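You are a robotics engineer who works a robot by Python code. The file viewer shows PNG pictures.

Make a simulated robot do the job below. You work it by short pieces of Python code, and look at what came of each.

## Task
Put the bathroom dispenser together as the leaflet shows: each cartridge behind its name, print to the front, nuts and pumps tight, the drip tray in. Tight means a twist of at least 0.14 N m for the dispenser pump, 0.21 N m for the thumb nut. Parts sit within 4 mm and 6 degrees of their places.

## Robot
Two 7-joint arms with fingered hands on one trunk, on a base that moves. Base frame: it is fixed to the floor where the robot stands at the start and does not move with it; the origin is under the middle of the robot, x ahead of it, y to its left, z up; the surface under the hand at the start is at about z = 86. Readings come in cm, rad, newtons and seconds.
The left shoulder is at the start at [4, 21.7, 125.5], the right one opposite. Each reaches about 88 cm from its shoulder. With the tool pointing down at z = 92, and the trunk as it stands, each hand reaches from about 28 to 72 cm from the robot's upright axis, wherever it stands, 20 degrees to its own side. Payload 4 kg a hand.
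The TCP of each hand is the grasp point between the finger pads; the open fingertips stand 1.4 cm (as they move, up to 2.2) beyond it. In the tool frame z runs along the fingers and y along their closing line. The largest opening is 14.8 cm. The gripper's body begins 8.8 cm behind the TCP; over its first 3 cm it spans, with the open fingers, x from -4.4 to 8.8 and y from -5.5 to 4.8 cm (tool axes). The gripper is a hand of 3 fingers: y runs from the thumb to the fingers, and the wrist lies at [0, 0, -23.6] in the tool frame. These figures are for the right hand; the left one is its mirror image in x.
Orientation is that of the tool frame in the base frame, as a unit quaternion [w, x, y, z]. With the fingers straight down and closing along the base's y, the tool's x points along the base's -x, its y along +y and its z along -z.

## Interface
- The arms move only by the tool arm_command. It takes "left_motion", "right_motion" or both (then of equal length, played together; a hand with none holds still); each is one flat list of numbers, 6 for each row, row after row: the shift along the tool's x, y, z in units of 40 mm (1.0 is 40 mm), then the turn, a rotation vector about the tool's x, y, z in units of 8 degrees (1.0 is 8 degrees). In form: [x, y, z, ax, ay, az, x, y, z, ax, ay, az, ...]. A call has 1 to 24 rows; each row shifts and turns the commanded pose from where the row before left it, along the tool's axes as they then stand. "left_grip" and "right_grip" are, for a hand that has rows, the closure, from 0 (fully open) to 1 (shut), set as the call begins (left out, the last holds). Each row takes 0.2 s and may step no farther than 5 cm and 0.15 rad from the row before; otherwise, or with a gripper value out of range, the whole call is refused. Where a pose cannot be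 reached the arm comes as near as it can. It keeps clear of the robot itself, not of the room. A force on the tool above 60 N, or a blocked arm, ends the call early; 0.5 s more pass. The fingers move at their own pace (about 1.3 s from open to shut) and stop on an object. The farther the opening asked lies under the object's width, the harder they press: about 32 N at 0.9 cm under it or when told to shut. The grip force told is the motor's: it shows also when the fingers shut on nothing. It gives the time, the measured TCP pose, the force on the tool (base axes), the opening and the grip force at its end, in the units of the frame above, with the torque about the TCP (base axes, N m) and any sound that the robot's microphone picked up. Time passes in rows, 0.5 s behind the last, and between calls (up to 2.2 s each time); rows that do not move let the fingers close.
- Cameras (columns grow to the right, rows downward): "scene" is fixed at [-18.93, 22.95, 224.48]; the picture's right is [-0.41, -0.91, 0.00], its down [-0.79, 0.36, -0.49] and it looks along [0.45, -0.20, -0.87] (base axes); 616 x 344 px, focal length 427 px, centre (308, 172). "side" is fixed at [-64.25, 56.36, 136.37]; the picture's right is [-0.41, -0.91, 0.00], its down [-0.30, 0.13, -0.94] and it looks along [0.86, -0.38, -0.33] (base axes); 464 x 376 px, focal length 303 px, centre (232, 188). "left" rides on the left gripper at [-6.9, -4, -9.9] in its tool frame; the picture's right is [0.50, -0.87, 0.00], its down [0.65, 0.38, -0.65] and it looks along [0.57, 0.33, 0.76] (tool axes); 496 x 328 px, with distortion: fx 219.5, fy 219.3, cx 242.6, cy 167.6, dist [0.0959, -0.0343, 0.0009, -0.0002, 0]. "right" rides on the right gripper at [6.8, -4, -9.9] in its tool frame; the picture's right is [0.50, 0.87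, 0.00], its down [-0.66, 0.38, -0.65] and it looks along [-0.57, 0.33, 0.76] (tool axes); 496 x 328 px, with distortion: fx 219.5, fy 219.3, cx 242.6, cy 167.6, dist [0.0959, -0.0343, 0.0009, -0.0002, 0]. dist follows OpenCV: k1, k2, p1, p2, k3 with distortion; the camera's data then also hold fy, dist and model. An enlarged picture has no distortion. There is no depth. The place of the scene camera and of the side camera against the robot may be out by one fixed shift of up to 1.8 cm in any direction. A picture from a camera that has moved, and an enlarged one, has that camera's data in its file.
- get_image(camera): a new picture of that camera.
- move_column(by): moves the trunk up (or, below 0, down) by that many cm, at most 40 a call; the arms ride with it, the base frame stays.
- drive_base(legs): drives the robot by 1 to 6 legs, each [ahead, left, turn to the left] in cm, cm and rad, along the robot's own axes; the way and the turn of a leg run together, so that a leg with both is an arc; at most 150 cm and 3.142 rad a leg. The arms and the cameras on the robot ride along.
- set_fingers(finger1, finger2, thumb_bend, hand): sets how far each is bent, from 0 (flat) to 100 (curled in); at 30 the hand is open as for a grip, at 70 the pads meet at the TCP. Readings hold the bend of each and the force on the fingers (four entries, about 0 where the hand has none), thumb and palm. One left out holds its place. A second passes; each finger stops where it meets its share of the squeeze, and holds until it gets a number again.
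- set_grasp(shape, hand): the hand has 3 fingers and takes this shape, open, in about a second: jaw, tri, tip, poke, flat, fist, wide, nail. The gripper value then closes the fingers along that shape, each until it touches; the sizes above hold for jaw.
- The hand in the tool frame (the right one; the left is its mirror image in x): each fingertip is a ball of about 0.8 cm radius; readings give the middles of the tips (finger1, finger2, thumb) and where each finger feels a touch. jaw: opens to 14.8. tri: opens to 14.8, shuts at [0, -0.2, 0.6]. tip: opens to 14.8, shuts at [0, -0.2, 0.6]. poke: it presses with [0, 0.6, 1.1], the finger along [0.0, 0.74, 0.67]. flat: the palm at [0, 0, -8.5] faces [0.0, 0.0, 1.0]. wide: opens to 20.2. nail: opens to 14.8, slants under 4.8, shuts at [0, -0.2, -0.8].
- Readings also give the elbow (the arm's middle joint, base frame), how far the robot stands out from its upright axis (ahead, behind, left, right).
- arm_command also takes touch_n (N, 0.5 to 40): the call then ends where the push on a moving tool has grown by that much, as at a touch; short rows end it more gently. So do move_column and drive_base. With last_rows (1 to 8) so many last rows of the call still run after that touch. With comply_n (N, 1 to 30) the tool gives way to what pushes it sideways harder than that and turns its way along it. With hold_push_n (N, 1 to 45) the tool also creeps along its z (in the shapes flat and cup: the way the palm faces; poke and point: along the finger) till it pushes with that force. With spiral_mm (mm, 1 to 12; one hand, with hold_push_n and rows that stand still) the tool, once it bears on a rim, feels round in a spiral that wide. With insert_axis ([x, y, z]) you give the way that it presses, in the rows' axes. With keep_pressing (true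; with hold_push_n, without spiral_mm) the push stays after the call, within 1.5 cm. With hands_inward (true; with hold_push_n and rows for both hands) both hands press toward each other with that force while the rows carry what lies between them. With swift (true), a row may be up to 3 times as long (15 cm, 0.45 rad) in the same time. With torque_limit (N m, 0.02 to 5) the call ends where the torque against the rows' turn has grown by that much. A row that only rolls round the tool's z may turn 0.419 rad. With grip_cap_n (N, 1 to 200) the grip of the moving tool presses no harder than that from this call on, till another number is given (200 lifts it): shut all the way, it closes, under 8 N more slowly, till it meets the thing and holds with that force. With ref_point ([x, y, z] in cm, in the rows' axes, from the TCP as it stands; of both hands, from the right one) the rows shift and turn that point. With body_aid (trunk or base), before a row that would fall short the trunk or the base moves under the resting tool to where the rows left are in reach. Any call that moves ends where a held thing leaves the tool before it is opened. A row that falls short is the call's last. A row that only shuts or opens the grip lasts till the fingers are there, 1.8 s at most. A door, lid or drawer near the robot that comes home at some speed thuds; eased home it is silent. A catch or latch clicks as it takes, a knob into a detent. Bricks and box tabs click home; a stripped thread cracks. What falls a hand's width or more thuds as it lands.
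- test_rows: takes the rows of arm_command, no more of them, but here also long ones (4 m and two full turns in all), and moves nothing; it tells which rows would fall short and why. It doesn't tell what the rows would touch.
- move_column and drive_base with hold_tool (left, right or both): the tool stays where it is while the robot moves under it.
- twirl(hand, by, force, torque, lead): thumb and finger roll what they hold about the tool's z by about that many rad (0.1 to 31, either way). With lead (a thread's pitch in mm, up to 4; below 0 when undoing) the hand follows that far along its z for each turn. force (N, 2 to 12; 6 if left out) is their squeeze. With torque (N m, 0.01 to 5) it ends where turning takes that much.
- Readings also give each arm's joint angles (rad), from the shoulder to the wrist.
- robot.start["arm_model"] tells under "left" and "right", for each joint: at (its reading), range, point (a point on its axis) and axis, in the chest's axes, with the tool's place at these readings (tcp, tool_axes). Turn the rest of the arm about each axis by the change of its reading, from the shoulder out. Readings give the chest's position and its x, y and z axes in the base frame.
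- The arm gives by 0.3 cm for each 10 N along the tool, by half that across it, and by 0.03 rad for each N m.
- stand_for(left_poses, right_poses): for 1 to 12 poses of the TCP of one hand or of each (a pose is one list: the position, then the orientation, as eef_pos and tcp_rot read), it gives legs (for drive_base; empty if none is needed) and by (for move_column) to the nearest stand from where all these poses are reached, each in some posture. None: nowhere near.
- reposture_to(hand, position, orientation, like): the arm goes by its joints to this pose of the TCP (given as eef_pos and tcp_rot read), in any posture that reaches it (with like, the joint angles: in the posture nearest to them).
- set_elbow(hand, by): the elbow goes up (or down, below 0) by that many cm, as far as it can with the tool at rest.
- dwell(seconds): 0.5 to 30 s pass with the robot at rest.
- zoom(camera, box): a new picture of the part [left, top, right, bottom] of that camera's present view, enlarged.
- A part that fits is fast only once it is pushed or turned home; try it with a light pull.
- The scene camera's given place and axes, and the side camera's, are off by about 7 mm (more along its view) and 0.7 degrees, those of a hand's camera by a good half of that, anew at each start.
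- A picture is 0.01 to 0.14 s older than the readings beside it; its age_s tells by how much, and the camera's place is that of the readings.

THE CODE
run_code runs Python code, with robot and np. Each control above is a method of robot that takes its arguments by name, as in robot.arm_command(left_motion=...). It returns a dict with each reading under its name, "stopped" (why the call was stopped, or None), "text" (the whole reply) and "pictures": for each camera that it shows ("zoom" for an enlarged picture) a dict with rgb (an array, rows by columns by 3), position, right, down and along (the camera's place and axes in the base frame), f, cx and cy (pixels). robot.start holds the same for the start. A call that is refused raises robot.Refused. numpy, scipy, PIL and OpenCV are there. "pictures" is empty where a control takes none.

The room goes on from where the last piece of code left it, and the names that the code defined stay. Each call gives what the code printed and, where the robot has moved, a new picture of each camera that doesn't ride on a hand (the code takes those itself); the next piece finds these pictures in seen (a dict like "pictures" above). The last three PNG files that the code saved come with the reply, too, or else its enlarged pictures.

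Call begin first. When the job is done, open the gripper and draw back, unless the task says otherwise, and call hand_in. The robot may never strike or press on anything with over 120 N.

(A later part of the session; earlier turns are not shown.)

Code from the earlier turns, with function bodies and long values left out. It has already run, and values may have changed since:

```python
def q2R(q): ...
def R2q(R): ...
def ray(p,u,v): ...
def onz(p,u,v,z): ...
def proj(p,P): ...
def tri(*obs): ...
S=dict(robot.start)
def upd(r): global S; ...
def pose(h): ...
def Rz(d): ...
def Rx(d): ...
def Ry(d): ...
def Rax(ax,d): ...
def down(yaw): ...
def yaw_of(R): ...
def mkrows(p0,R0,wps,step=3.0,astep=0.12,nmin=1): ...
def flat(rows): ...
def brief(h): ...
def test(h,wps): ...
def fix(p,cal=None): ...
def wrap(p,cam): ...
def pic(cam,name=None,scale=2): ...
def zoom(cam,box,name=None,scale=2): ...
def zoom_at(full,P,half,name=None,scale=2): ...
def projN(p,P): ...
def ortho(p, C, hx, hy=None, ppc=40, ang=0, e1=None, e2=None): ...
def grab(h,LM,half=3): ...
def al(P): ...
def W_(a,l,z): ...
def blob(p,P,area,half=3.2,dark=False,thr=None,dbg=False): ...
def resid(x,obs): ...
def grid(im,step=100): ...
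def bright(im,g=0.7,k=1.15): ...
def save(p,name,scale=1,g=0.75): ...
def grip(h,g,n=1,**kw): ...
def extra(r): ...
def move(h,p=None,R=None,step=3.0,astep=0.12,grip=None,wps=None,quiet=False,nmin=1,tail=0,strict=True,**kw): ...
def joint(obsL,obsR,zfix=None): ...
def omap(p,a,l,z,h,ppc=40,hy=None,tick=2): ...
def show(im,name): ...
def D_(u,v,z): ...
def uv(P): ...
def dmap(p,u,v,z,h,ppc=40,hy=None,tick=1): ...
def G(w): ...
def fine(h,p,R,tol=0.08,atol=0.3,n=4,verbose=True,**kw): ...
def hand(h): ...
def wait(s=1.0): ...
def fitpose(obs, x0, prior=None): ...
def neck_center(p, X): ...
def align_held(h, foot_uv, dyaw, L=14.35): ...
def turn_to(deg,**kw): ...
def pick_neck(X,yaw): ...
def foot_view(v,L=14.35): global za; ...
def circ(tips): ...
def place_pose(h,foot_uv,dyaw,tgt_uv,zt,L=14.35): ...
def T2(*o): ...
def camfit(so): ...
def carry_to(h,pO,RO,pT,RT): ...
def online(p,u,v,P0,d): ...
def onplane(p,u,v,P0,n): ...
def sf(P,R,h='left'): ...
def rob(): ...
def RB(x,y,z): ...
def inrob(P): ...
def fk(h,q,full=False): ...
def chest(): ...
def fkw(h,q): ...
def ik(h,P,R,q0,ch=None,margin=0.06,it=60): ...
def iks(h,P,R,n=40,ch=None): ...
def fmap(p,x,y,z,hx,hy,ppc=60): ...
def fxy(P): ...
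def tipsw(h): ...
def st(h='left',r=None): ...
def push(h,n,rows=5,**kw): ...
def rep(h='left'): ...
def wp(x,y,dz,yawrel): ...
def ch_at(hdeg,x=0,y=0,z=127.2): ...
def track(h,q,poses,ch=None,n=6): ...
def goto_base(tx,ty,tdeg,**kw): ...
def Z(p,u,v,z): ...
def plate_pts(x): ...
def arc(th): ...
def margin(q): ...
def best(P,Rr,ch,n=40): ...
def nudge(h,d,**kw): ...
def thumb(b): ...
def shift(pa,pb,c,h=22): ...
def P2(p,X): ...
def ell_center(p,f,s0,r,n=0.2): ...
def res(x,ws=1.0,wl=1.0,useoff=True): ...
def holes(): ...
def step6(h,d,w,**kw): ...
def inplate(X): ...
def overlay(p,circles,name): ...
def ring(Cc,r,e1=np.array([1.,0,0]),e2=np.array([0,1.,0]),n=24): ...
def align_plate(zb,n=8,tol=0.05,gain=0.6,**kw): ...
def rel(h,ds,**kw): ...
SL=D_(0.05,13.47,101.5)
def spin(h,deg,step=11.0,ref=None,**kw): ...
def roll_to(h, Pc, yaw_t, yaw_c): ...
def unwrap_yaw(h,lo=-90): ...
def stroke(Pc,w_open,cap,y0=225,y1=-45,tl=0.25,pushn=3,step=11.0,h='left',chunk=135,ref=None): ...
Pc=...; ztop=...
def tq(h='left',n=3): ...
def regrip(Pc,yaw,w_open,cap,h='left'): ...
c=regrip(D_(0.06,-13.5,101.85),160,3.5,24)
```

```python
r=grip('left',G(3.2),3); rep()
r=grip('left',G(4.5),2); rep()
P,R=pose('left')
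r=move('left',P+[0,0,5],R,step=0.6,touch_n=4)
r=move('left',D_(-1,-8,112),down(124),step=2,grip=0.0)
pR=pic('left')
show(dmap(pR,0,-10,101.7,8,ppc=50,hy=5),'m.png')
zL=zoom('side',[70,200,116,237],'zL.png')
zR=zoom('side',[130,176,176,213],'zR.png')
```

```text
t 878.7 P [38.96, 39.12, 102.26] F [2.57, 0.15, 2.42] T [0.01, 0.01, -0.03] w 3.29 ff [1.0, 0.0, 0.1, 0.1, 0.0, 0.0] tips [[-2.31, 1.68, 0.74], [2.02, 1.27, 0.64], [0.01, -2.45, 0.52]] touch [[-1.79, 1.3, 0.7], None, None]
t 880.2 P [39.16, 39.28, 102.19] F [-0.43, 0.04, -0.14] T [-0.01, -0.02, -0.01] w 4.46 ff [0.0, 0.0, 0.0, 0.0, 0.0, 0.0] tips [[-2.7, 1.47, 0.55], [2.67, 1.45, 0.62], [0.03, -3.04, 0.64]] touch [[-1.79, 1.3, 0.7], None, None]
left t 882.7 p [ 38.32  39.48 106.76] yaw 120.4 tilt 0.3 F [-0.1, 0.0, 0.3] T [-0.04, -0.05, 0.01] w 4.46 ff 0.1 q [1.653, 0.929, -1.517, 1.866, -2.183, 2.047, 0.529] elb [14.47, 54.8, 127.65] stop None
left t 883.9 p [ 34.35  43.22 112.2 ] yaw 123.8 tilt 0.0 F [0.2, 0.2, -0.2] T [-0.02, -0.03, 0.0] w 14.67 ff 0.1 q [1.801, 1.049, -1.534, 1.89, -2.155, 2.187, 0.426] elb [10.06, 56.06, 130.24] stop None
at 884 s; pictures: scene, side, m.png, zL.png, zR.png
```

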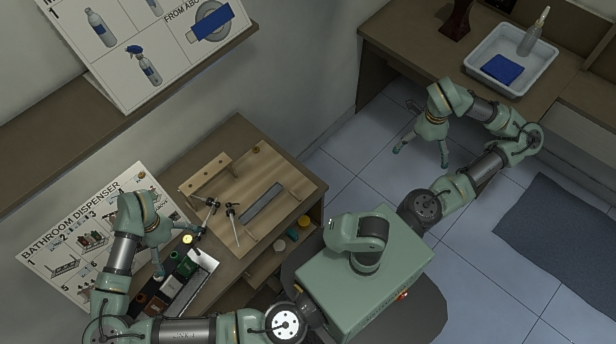

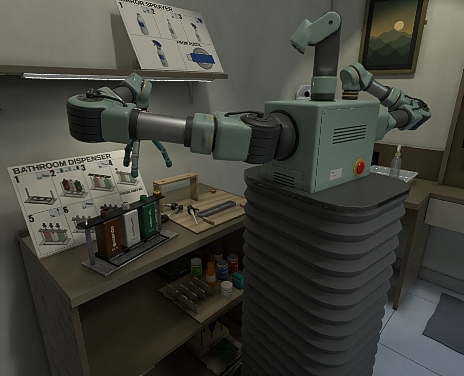

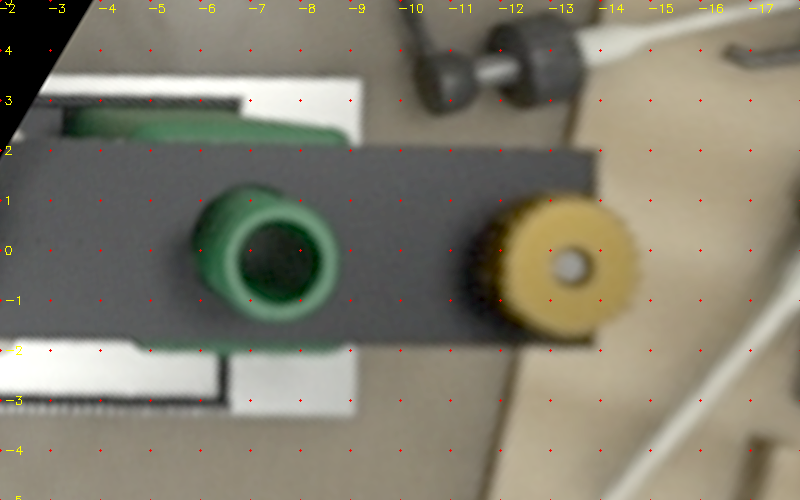

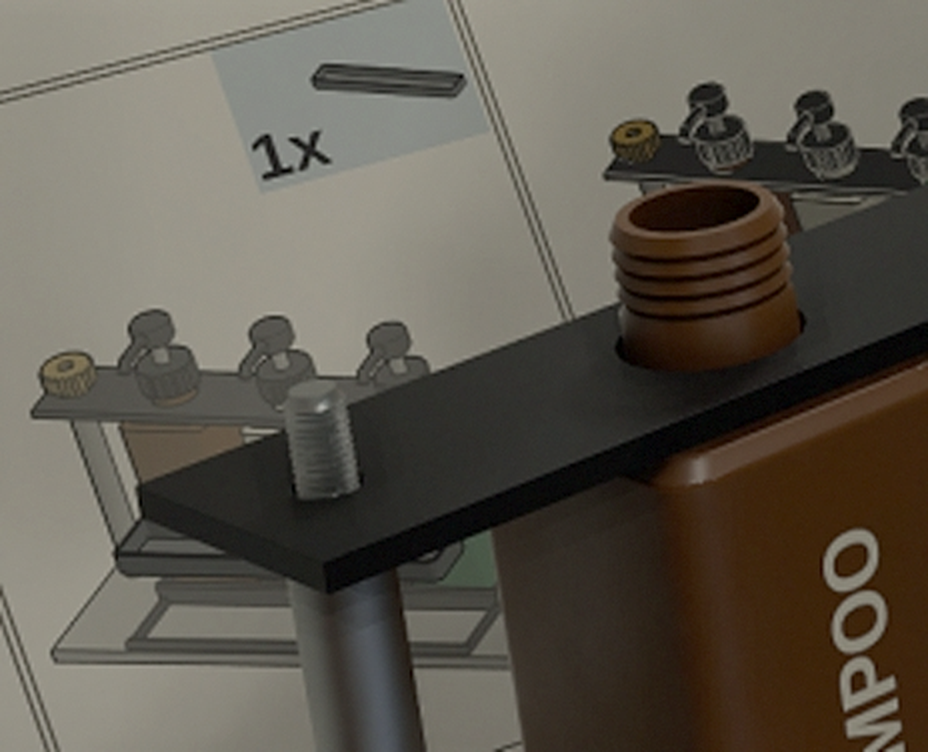

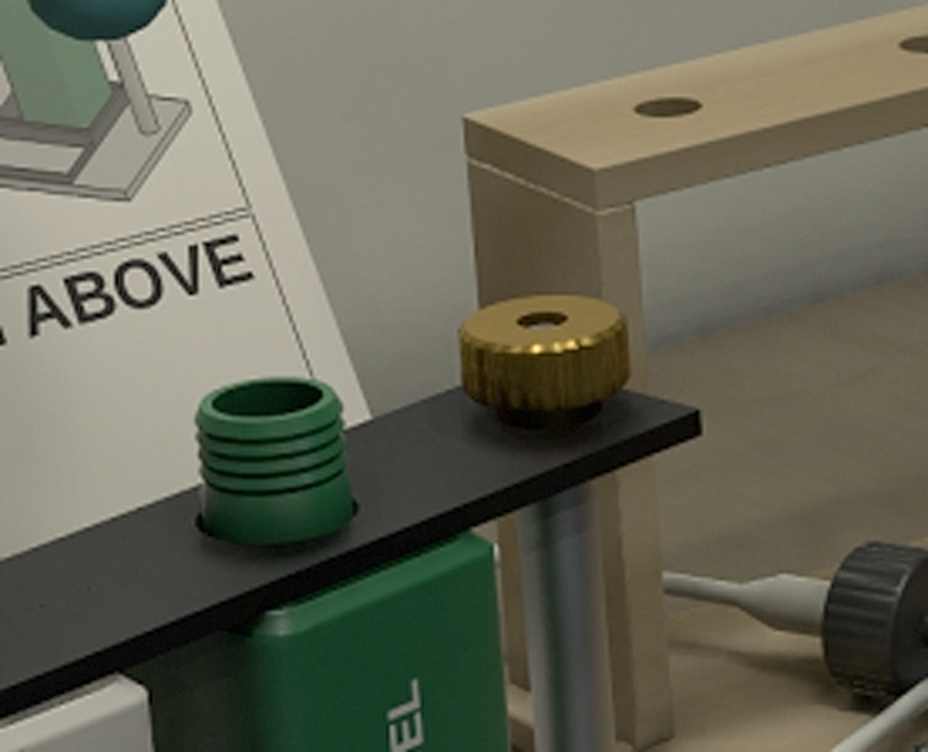

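```python
N2=W_(65,-19,88.55)
for bx,by,hdg in [(0,0,0),(0,0,-10),(3,-8,0),(4,-11,0),(4,-11,5),(6,-14,10)]:
    ch=ch_at(hdg,bx,by,125.5)
    print(bx,by,hdg,np.round(al(np.array([bx,by,0.])),1),best(N2+[0,0,0.1],down(112),ch),best(N2+[0,0,8],down(112),ch))
```

```text
0 0 0 [0. 0. 0.] None None
0 0 -10 [0. 0. 0.] (array([ 1.51,  0.18, -2.15,  0.66, -1.51,  1.39,  0.56]), np.float64(0.42)) (array([ 1.17,  0.09, -0.43,  0.8 ,  2.66,  2.43, -0.13]), np.float64(0.2))
3 -8 0 [-0.2 -8.5  0. ] (array([ 1.28,  0.19, -1.35,  0.72, -2.42,  1.77,  0.35]), np.float64(0.44)) (array([ 1.56,  0.24, -1.81,  0.86, -1.92,  1.66,  0.48]), np.float64(0.64))
4 -11 0 [ -0.4 -11.7   0. ] (array([ 1.34,  0.3 , -1.55,  0.86, -2.21,  1.67,  0.44]), np.float64(0.65)) (array([ 1.48,  0.34, -1.58,  0.97, -2.18,  1.8 ,  0.44]), np.float64(0.69))
4 -11 5 [ -0.4 -11.7   0. ] (array([ 1.32,  0.12, -1.44,  0.64, -2.33,  1.72,  0.29]), np.float64(0.52)) (array([ 1.47,  0.18, -1.54,  0.79, -2.23,  1.83,  0.32]), np.float64(0.58))
6 -14 10 [  0.3 -15.2   0. ] (array([ 1.44,  0.08, -1.88,  0.67, -1.83,  1.51,  0.35]), np.float64(0.48)) (array([ 1.46,  0.15, -1.51,  0.81, -2.26,  1.84,  0.28]), np.float64(0.55))
at 884 s; pictures: none, as the robot has not moved
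```

```python
r=move('left',W_(46,14,113),down(118),step=3,grip=G(4.2))
b=W_(-1.5,-12,0)
r=goto_base(b[0],b[1],-3)
Rn=down(130)
path=[(W_(54,-16,108),Rn),(N2+[0,0,7],Rn)]
t=test('left',path+[(N2+[0,0,0.1],Rn)])['text']; print(t); assert t.startswith('every')
r=move('left',wps=path,step=3)
full=pic('left','l3.png',2)
zn=zoom('left',[190,50,290,160])
show(omap(zn,65,-19,88.55,3,ppc=130,tick=1),'m.png')
```

```text
left t 885.5 p [ 37.28  30.24 112.83] yaw 118.2 tilt 0.3 F [0.2, -0.2, -0.2] T [0.0, 0.01, -0.02] w 5.73 ff 0.0 q [1.752, 0.759, -1.44, 1.967, -2.115, 2.185, 0.705] elb [19.47, 51.29, 131.04] stop None
[] None [3.24, -11.62, -0.041]
every row is in reach
left fingertips at the last pose, as now bent (base frame): [[64.6, 7.8, 88.1], [67.8, 4.0, 88.1], [69.5, 8.7, 88.1]]
left t 890.9 p [67.29  6.85 95.74] yaw 129.9 tilt 0.0 F [0.5, 0.8, -0.5] T [-0.03, 0.04, 0.01] w 4.17 ff 0.0 q [1.438, 0.442, -1.494, 1.042, -2.265, 1.843, 0.754] elb [42.77, 21.36, 120.9] stop None
at 891 s; pictures: scene, side, l3.png, m.png
```

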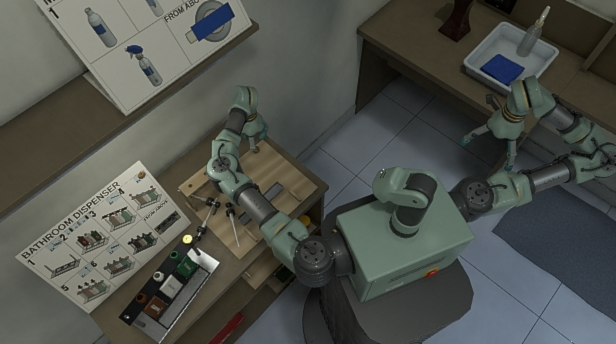

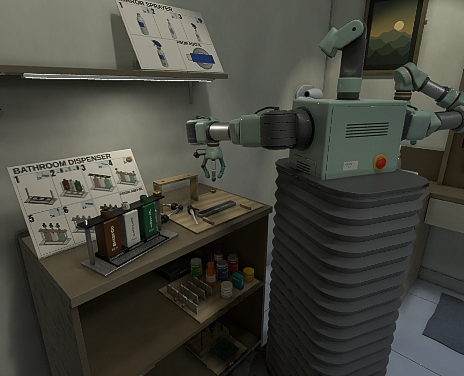

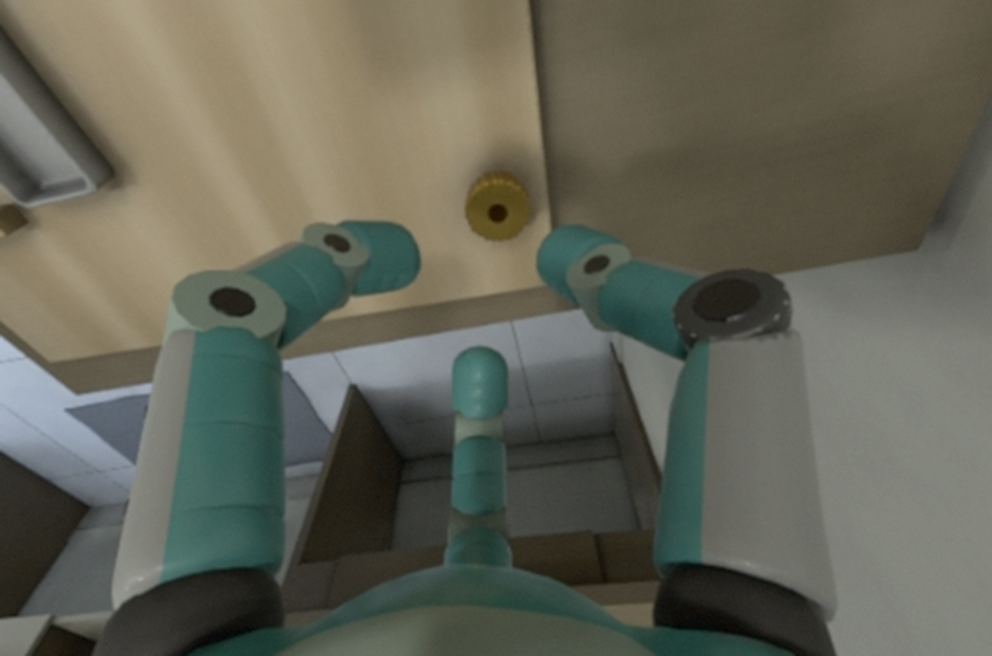

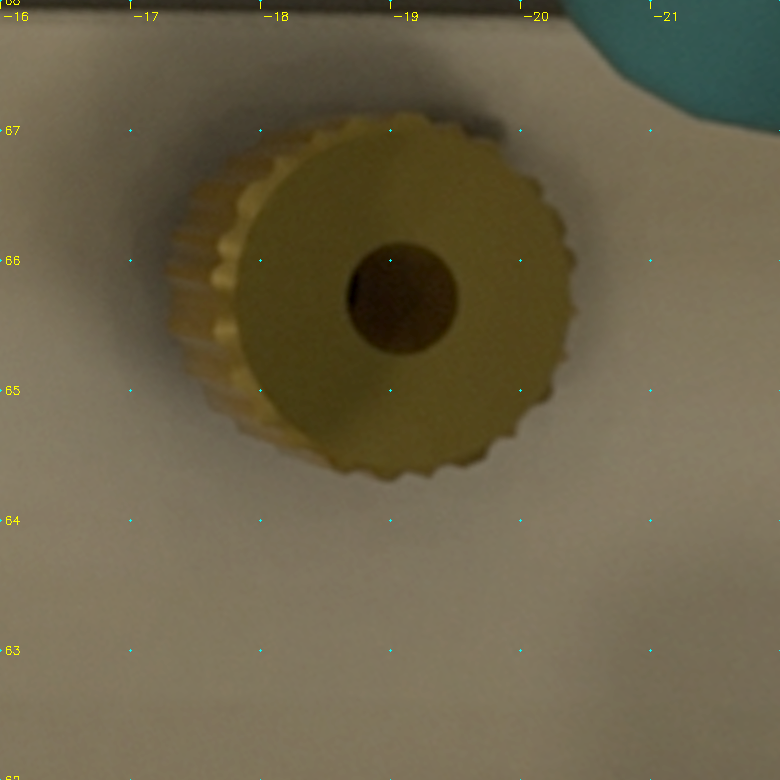

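```python
N2=W_(65.7,-19.08,88.55)
r=move('left',N2+[0,0,2.5],Rn,step=1.0)
fine('left',N2+[0,0,2.3],Rn,n=2)
r=move('left',N2+[0,0,0.08],Rn,step=0.4,touch_n=2.5,strict=False)
assert r['stopped'] is None
fine('left',N2+[0,0,0.08],Rn,n=3)
r=grip('left',G(3.2),2,grip_cap_n=14)
r=grip('left',1.0,3,grip_cap_n=14)
wait(0.5); rep()
print(circ(S['left_fingertips']))
zn=zoom('left',[190,80,290,190],'zn.png')
P,R=pose('left'); zP=P[2]
r=move('left',P+[0,0,1.5],Rn,step=0.5); wait(0.5); rep()
zn2=zoom('left',[190,80,290,190],'zn2.png')
```

```text
left t 892.4 p [68.06  6.88 90.86] yaw 129.9 tilt 0.1 F [0.2, 0.1, -0.6] T [0.0, -0.01, 0.0] w 4.17 ff 0.0 q [1.361, 0.394, -1.485, 0.929, -2.265, 1.747, 0.735] elb [42.92, 19.73, 118.54] stop None
fine 0 err [-0.003 -0.041  0.01 ] ang 0.13 F [0.2, 0.1, -0.6]
left t 894.1 p [68.12  6.97 88.72] yaw 129.9 tilt 0.1 F [1.0, 0.0, 0.0] T [0.02, -0.03, -0.02] w 4.17 ff 0.0 q [1.325, 0.372, -1.48, 0.876, -2.265, 1.703, 0.726] elb [42.7, 18.95, 117.05] stop None
fine 1 err [-0.033 -0.011 -0.01 ] ang 0.13 F [0.5, -0.8, -0.3]
t 898.3 P [67.99, 6.9, 88.59] F [-0.22, 0.25, 0.06] T [-0.04, 0.02, 0.01] w 2.16 ff [11.7, 13.7, 0.1, 0.0, 12.5, 0.1] tips [[-1.57, 0.87, 0.56], [1.71, 0.94, 0.64], [-0.03, -1.72, 0.58]] touch [[-1.13, 0.75, 0.65], [1.26, 0.68, 0.61], [0.07, -1.21, 0.65]]
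(array([0.087, 0.102, 0.593]), np.float64(1.826240748577888))
left t 899.5 p [67.94  6.89 90.03] yaw 129.9 tilt 0.5 F [-0.4, 0.0, -0.7] T [0.02, -0.01, -0.02] w 2.16 ff 14.1 q [1.351, 0.38, -1.492, 0.899, -2.262, 1.737, 0.726] elb [42.95, 19.3, 117.92] stop None
t 900.0 P [67.96, 6.9, 90.04] F [-0.01, 0.18, -0.62] T [0.04, -0.01, 0.01] w 2.16 ff [12.0, 14.9, 0.0, 0.1, 13.0, 0.0] tips [[-1.48, 0.84, 0.57], [1.68, 0.89, 0.58], [-0.03, -1.72, 0.58]] touch [[-1.02, 0.84, 0.56], [1.3, 0.7, 0.64], [0.06, -1.16, 0.52]]
at 900 s; pictures: scene, side, zn.png, zn2.png
```

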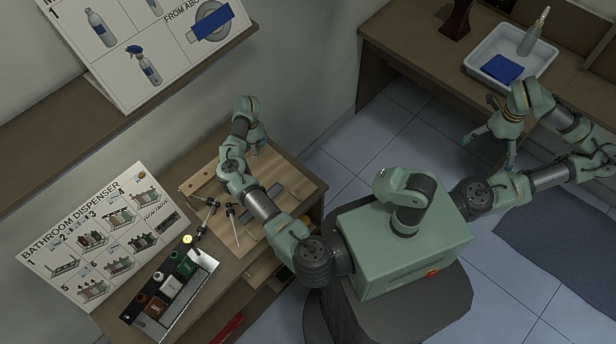

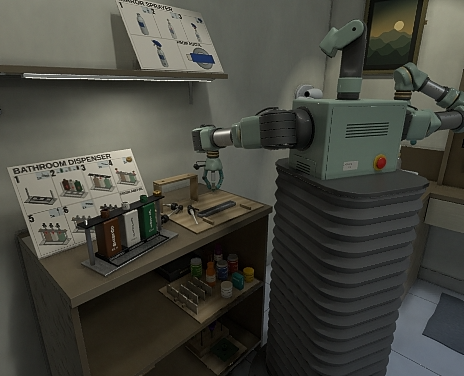

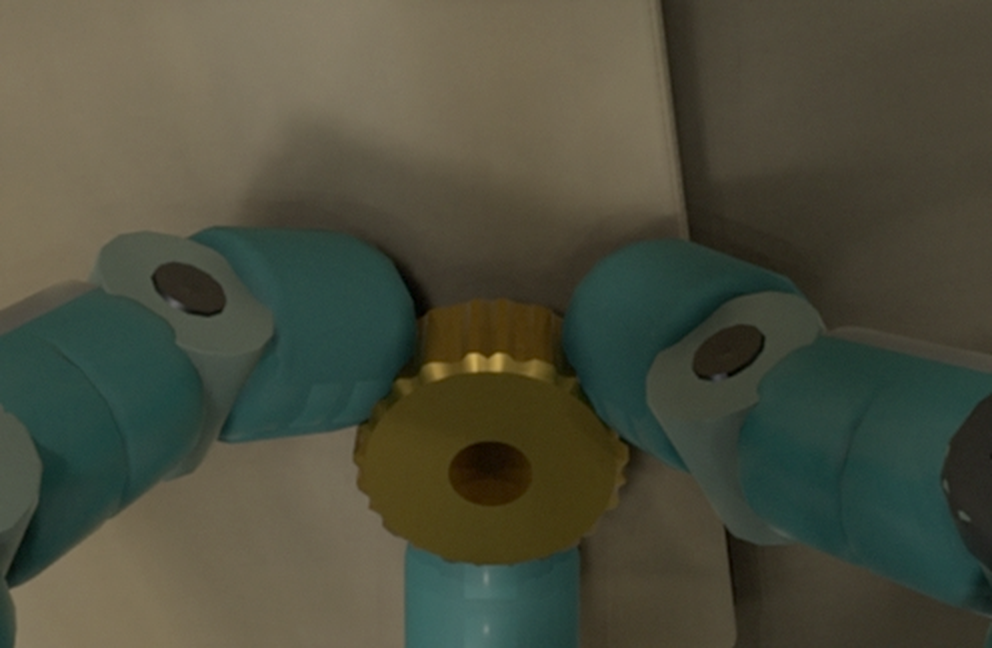

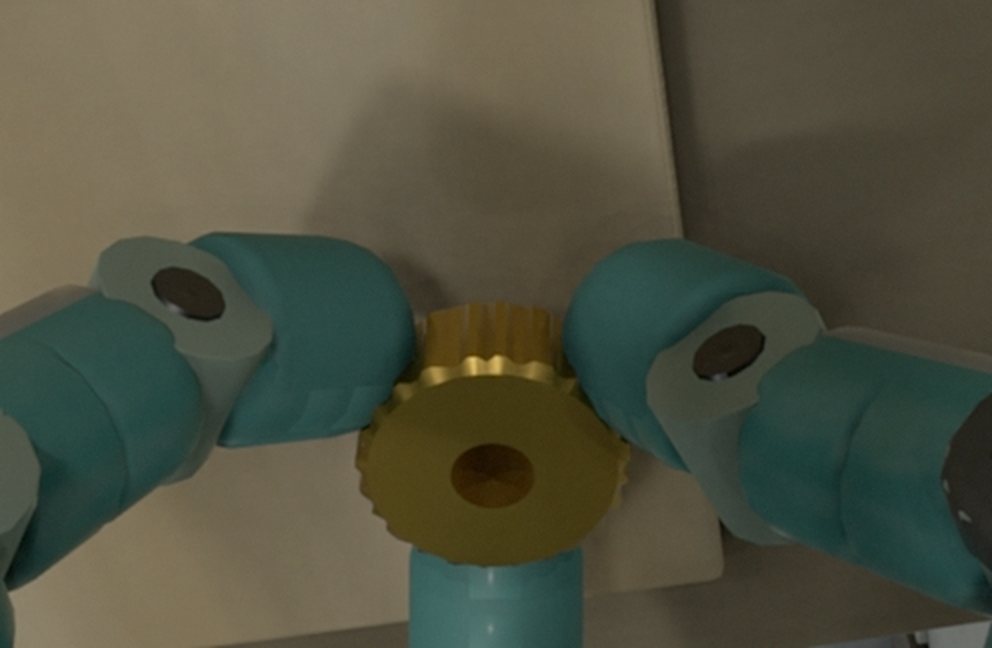

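```python
r=move('left',wps=[(N2+[0,0,8],Rn),(W_(58,-16,106),Rn),(W_(49,-10,111),down(100))],step=2.5)
r=goto_base(0,0,25)
rep()
P,R=pose('left')
NT=R.T@(onz(zn2,492/2,476/2,90.04-0.04)-np.array([67.96,6.9,90.04])); 
nb=np.array([0.1,0.1,1.72])
Rs=down(128)
Ph=SL+[0,0,1.0]-Rs@nb
path=[(D_(-2,0,110),Rs),(Ph+[0,0,4],Rs),(Ph,Rs)]
t=test('left',path)['text']; print(t); assert t.startswith('every')
r=move('left',wps=path,step=2)
fine('left',Ph,Rs)
zn=zoom('left',[190,80,290,190],'zn.png')
zL=zoom('side',[70,200,116,237],'zL.png')
```

```text
left t 903.4 p [ 49.03   8.97 111.08] yaw 100.3 tilt 0.5 F [0.8, -0.2, -0.8] T [0.02, 0.02, 0.03] w 2.1 ff 13.8 q [1.749, 0.822, -1.492, 1.958, -2.119, 2.129, 0.642] elb [35.94, 33.36, 130.17] stop None
[] None [0.23, -0.13, 0.441]
t 907.0 P [30.85, 39.17, 111.01] F [-0.01, 0.18, -0.62] T [-0.02, 0.0, 0.0] w 2.09 ff [11.9, 15.2, 0.0, 0.1, 12.9, 0.0] tips [[-1.54, 0.89, 0.6], [1.71, 0.99, 0.67], [-0.03, -1.72, 0.58]] touch [[-0.96, 0.77, 0.66], [1.37, 0.7, 0.6], [0.07, -1.26, 0.57]]
every row is in reach
left fingertips at the last pose, as now bent (base frame): [[21.6, 62.6, 103.6], [23.5, 60.0, 103.6], [24.6, 63.0, 103.6]]
left t 911.5 p [ 23.28  61.93 104.22] yaw 128.3 tilt 0.1 F [0.0, 0.2, -0.9] T [0.01, 0.02, -0.01] w 2.05 ff 13.8 q [1.7, 1.183, -1.66, 1.59, -2.159, 1.948, -0.007] elb [-4.67, 57.63, 127.18] stop None
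fine 2 err [-0.028 -0.053  0.02 ] ang 0.21 F [-0.5, 0.8, -0.6]
at 915 s; pictures: scene, side, zn.png, zL.png
```

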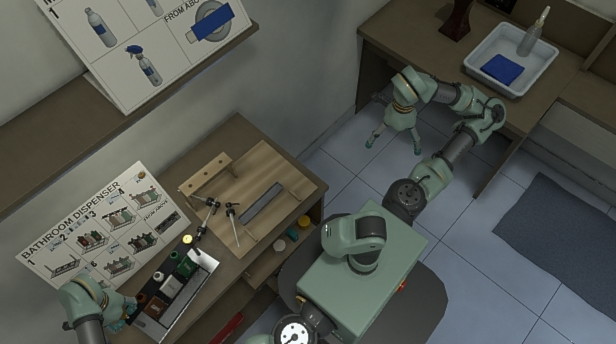

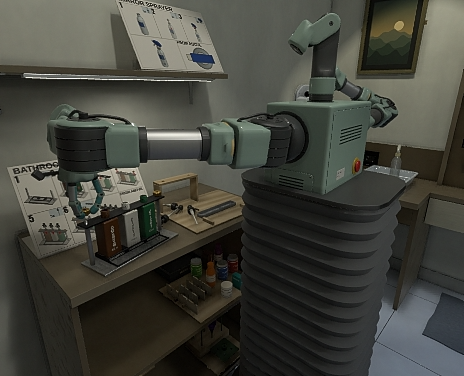

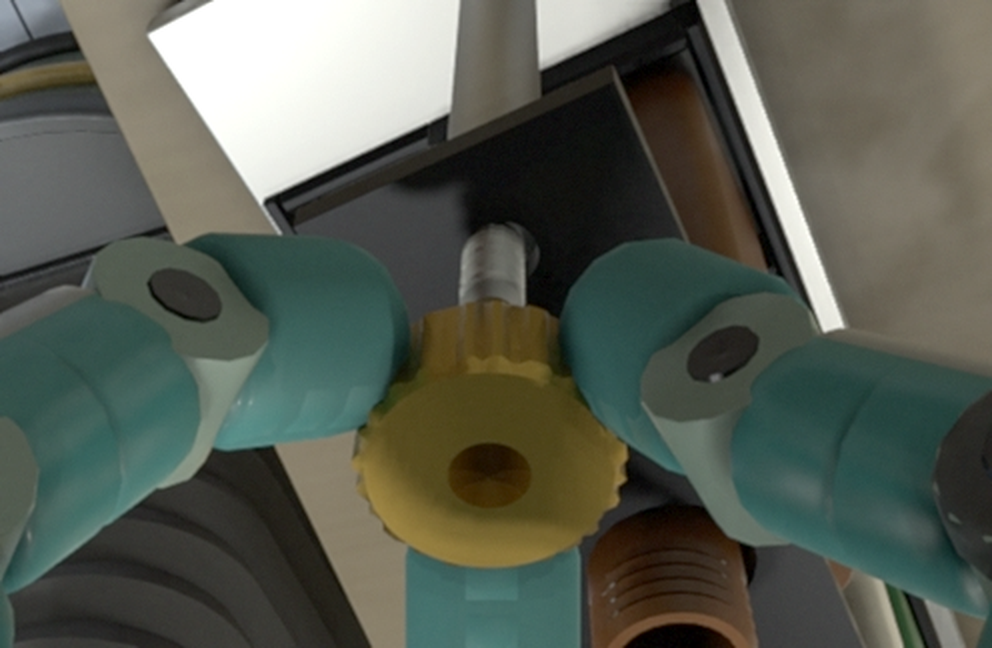

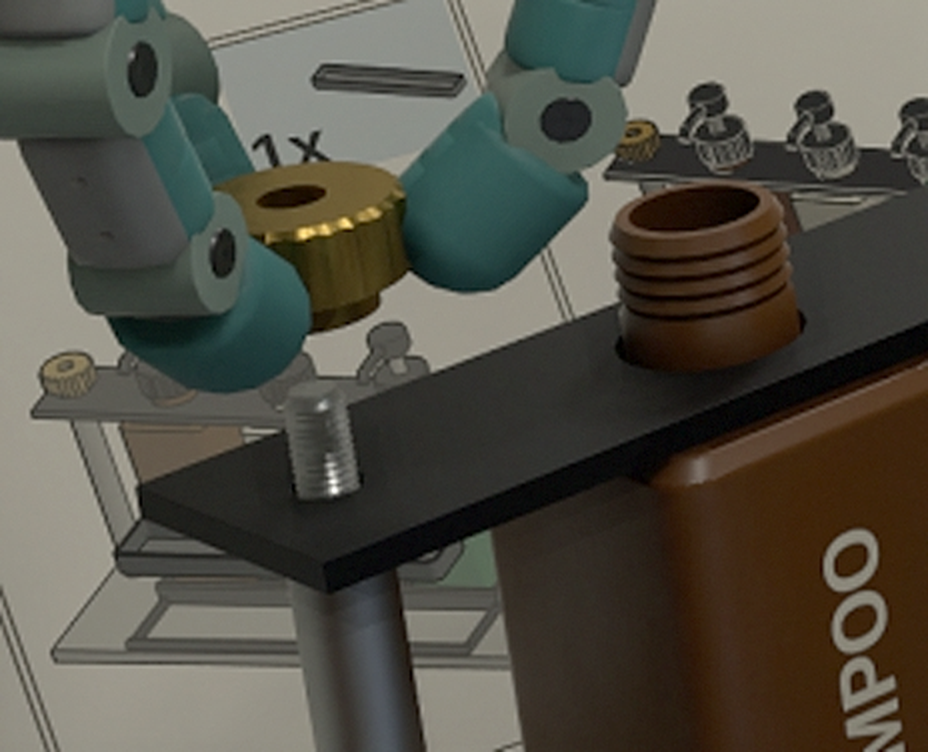

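```python
P,R=pose('left')
Xn=onz(zn,490/2,475/2,P[2]-0.04); Xs=onz(zn,493.5/2,256/2,100.0)
cr=np.array(zn['right']); print(uv(Xn),uv(Xs),'lateral',(Xs-Xn)@cr,cr, R.T@(Xn-P))
e2=np.array([np.cos(np.radians(93.4)),np.sin(np.radians(93.4)),0])
d=np.linalg.solve(np.array([cr[:2],e2[:2]]),np.array([(Xs-Xn)@cr,0.13])); d=np.r_[d,0]; print(d)
r=rel('left',[d*0.5+[0,0,-0.2]]*2+[np.array([0,0,-0.1])]+[np.zeros(3)]*1)
zn=zoom('left',[190,80,290,190],'zn.png')
zL=zoom('side',[70,200,116,237],'zL.png')
```

```text
[ -0.027  13.269 104.2  ] [  0.045  13.44  100.   ] lateral -0.00412569356460773 [ 0.991  0.135 -0.002] [0.272 0.134 0.04 ]
[-0.022  0.129  0.   ]
rel None None
at 916 s; pictures: scene, side, zn.png, zL.png
```

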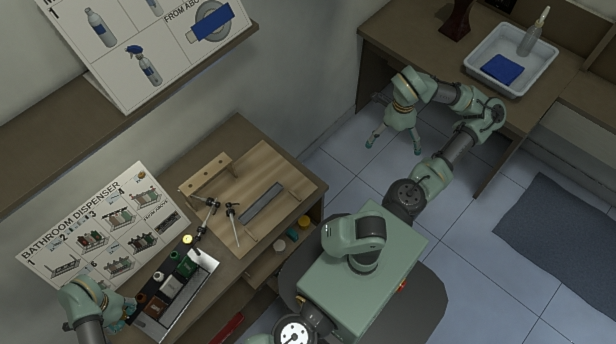

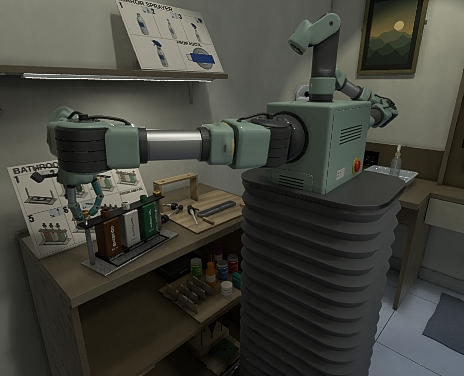

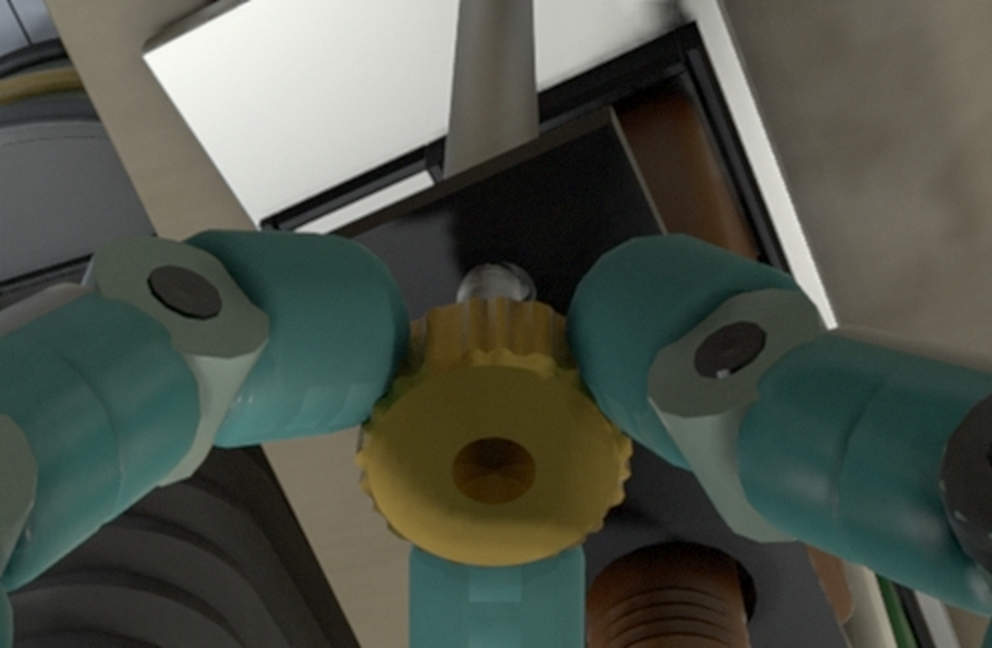

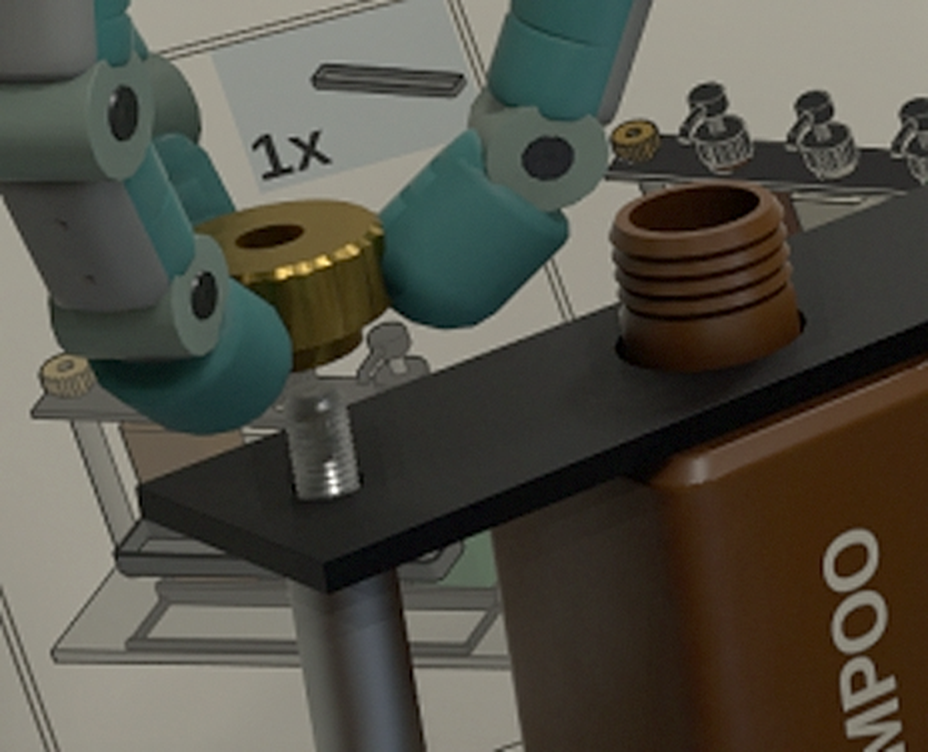

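```python
r=rel('left',[-e2*0.06-cr*0.02]*2+[np.zeros(3)]*2)
print(uv(pose('left')[0]))
zn=zoom('left',[190,80,290,190],'zn.png')
zL=zoom('side',[70,200,116,237],'zL.png')
```

```text
rel None None
[  0.277  13.663 103.8  ]
at 917 s; pictures: scene, side, zn.png, zL.png
```

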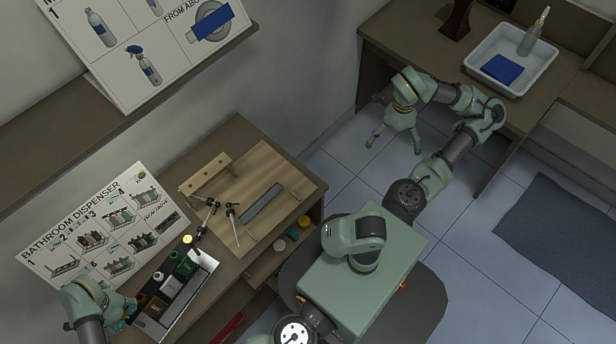

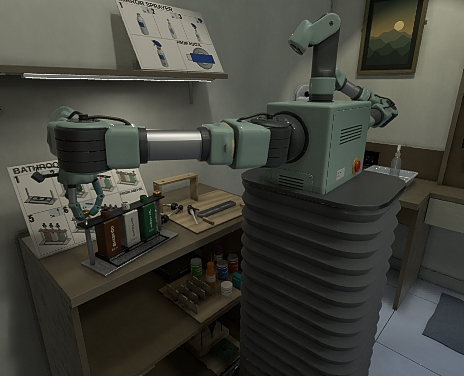

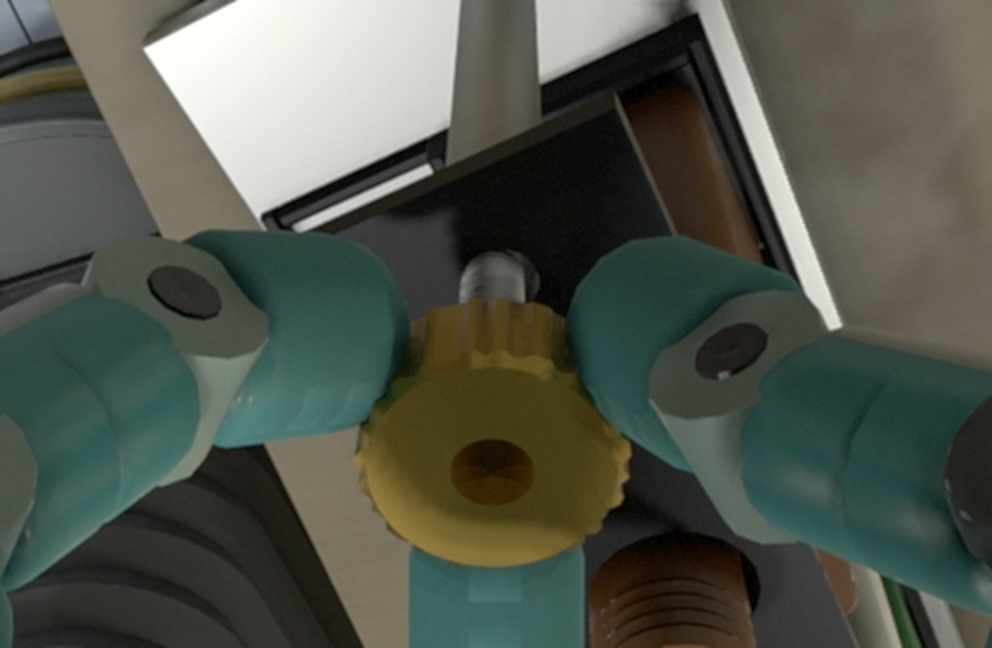

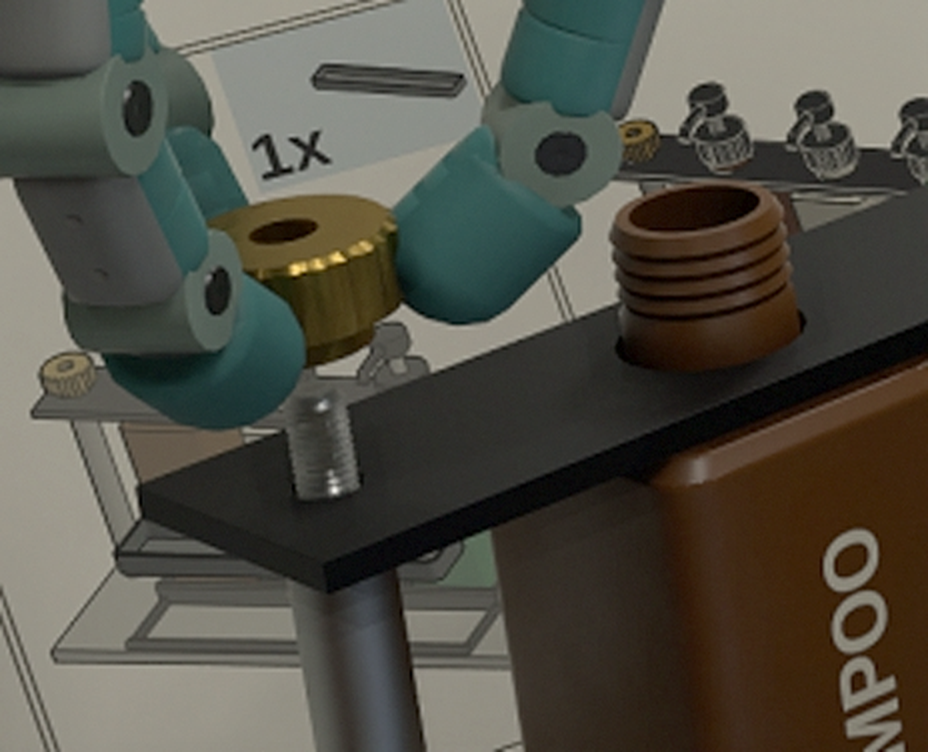

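```python
r=rel('left',[np.array([0,0,-0.12])]*19,touch_n=3)
wait(0.5); rep(); print(uv(pose('left')[0]+pose('left')[1]@nb))
zn=zoom('left',[190,80,290,190],'zn.png')
zL=zoom('side',[70,200,116,237],'zL.png')
```

```text
rel stopped in row 17 (left hand): the force on the tool changed by as much as was asked; the commanded pose now lies on the row's line, as far along as the tool got None
t 920.9 P [22.95, 61.88, 101.91] F [1.03, -0.75, -1.86] T [0.01, 0.01, -0.05] w 2.11 ff [9.5, 13.9, 0.0, 0.1, 10.9, 0.0] tips [[-1.5, 0.84, 0.57], [1.75, 1.01, 0.6], [0.0, -1.67, 0.53]] touch [[-0.95, 0.85, 0.62], [1.36, 0.71, 0.59], [0.15, -1.2, 0.58]]
[ -0.001  13.695 100.19 ]
at 921 s; pictures: scene, side, zn.png, zL.png
```

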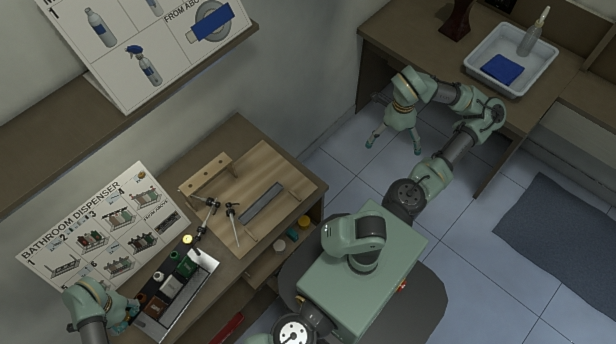

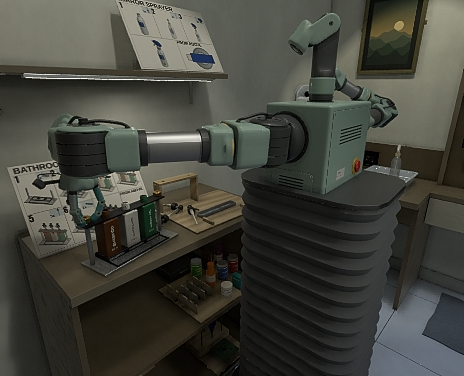

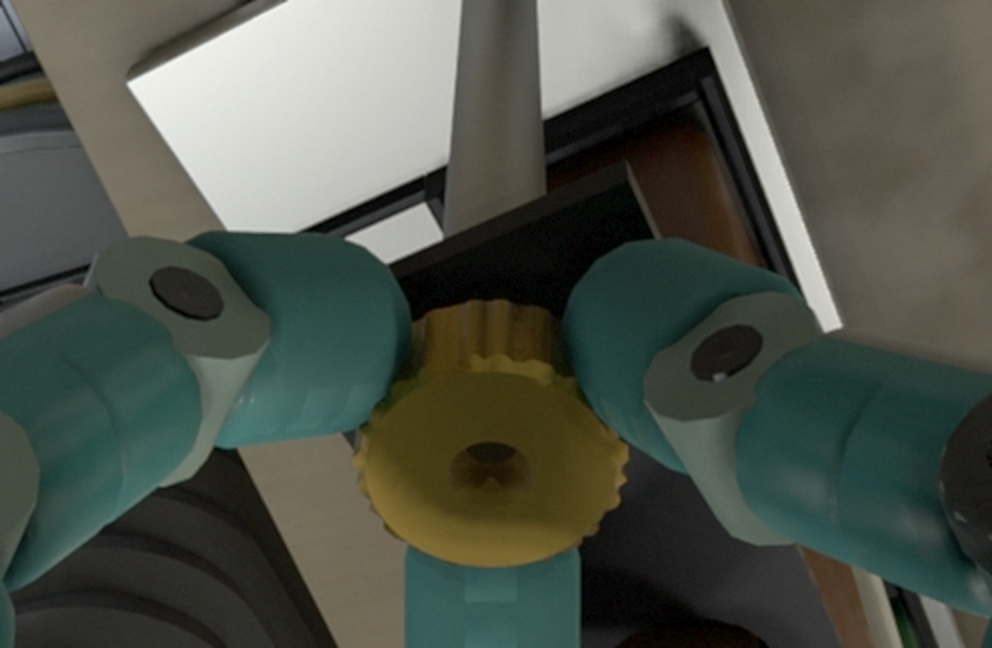

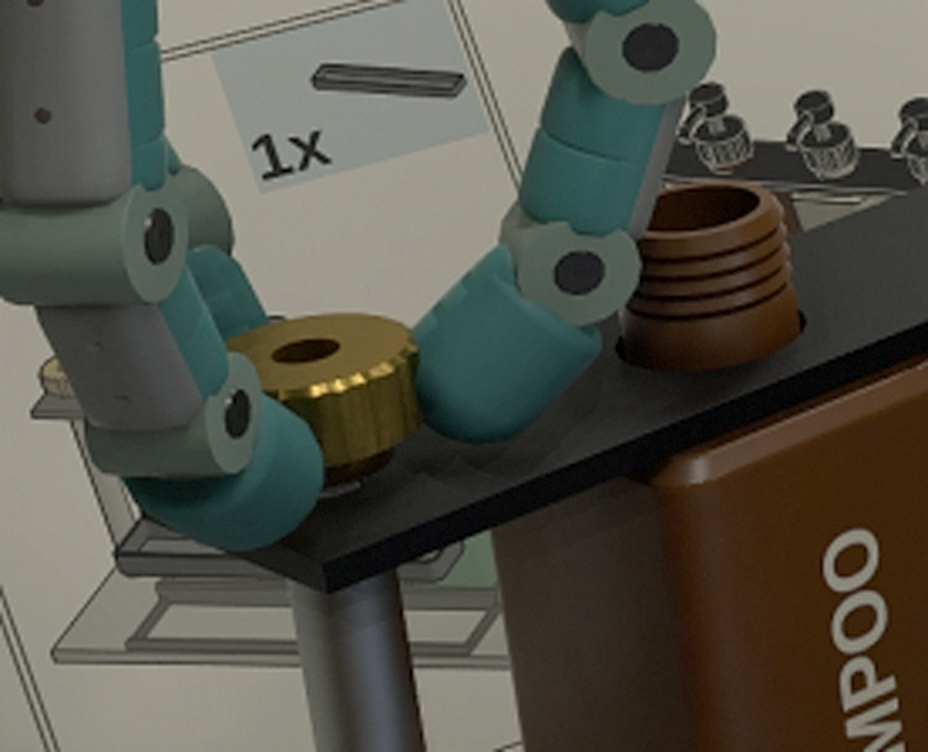

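```python
r=push('left',3,rows=3)
r=spin('left',150,ref=[0.12,0.1,0],hold_push_n=3,torque_limit=0.2)
assert not r['stopped']
P,R=pose('left'); Cn=uv(P+R@np.r_[circ(S['left_fingertips'])[0][:2],0]); print(Cn,S['left_force'])
ztop=101.82
for k in range(4):
    Pc=D_(0.05,13.55,max(ztop+0.0,101.55))
    r=stroke(Pc,3.5,14,y0=250,y1=-20,tl=0.17,step=9,pushn=2)
    ztop-=0.094
    if r['stopped'] or min(S['left_finger forces'][i] for i in (0,1,4))<4: break
wait(0.5); rep()
zn=zoom('left',[190,80,290,190],'zn.png')
zL=zoom('side',[70,200,116,237],'zL.png')
```

```text
spin 150 -> yaw -22.1 uvz [  0.06  13.41 101.8 ] F [1.6, -0.1, 1.9] T [-0.01, 0.04, 0.01] ff [11.1, 15.8, 0.1, 0.0, 12.6, 0.0] w 2.19 q7 -2.536 None None []
[  0.101  13.616 101.8  ] [1.6, -0.1, 1.9]
gripped [ -0.01  13.49 101.75] F [-0.4, -2.25, 0.36] T [-0.05, 0.0, 0.01] ff [12.1, 11.9, 0.0, 0.0, 12.1, 0.0] c [-0.01 -0.01  0.61] 1.8
spin 135 -> yaw 114.7 uvz [  0.15  13.58 101.84] F [2.2, 2.9, 0.7] T [0.06, 0.01, 0.01] ff [12.3, 12.9, 0.1, 0.0, 14.7, 0.0] w 2.16 q7 -0.216 None None []
spin 135 -> yaw -20.5 uvz [  0.1   13.46 101.63] F [3.0, -1.6, 2.2] T [0.0, -0.01, 0.04] ff [13.3, 14.3, 0.0, 0.0, 13.5, 0.1] w 2.18 q7 -2.524 None None []
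gripped [  0.01  13.61 101.78] F [-1.83, -0.37, 0.24] T [-0.02, 0.02, 0.02] ff [9.7, 8.6, 0.1, 0.0, 10.5, 0.1] c [-0.14  0.03  0.6 ] 1.88
spin 135 -> yaw 114.7 uvz [  0.18  13.41 101.68] F [-3.6, 2.6, 0.4] T [0.01, 0.09, -0.01] ff [14.7, 13.8, 0.0, 0.1, 12.3, 0.0] w 2.23 q7 -0.223 None None []
spin 135 -> yaw -20.4 uvz [ -0.1   13.43 101.55] F [0.5, 0.9, 1.4] T [0.01, -0.02, 0.04] ff [11.5, 10.6, 0.0, 0.1, 8.8, 0.0] w 2.23 q7 -2.522 None None []
   ! ['stopped in row 1 (left hand): the held thing left the tool; the commanded pose is now the measured one']
Traceback (most recent call last):
  File "code159", line 8, in <module>
    r=stroke(Pc,3.5,14,y0=250,y1=-20,tl=0.17,step=9,pushn=2)
  File "code148", line 9, in stroke
    roll_to(h,Pc,y0,unwrap_yaw(h))
    ~~~~~~~^^^^^^^^^^^^^^^^^^^^^^^
  File "code148", line 4, in roll_to
    return move(h,wps=wps,step=1.0,astep=0.14,quiet=True)
  File "code17", line 20, in move
    raise RuntimeError('not reached %.2f cm %.1f deg %s'%(err,ea,r['stopped']))
RuntimeError: not reached 0.22 cm 89.9 deg stopped in row 1 (left hand): the held thing left the tool; the commanded pose is now the measured one
at 968 s; pictures: scene, side
```

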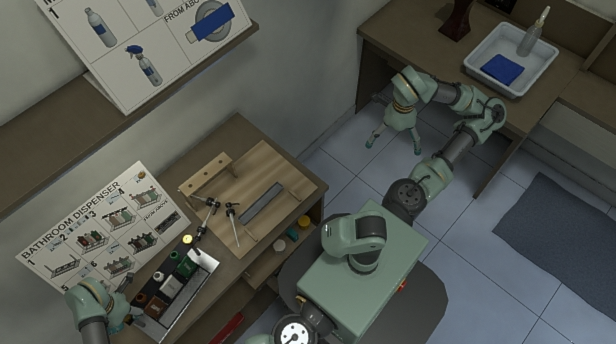

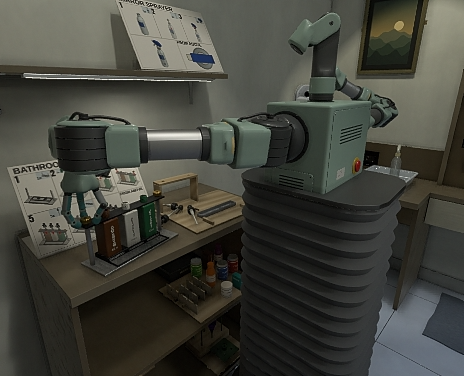

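```python
wait(0.5); rep()
zn=zoom('left',[190,80,290,190],'zn.png')
zL=zoom('side',[70,200,116,237],'zL.png')
```

```text
t 968.6 P [22.98, 61.54, 101.55] F [0.08, 0.09, 1.47] T [-0.05, 0.02, 0.04] w 3.5 ff [0.1, 0.0, 0.1, 0.0, 1.7, 0.0] tips [[-2.12, 1.17, 0.49], [2.14, 1.36, 0.51], [0.0, -2.57, 0.56]] touch [None, None, [-0.4, -2.75, 1.47]]
at 969 s; pictures: scene, side, zn.png, zL.png
```

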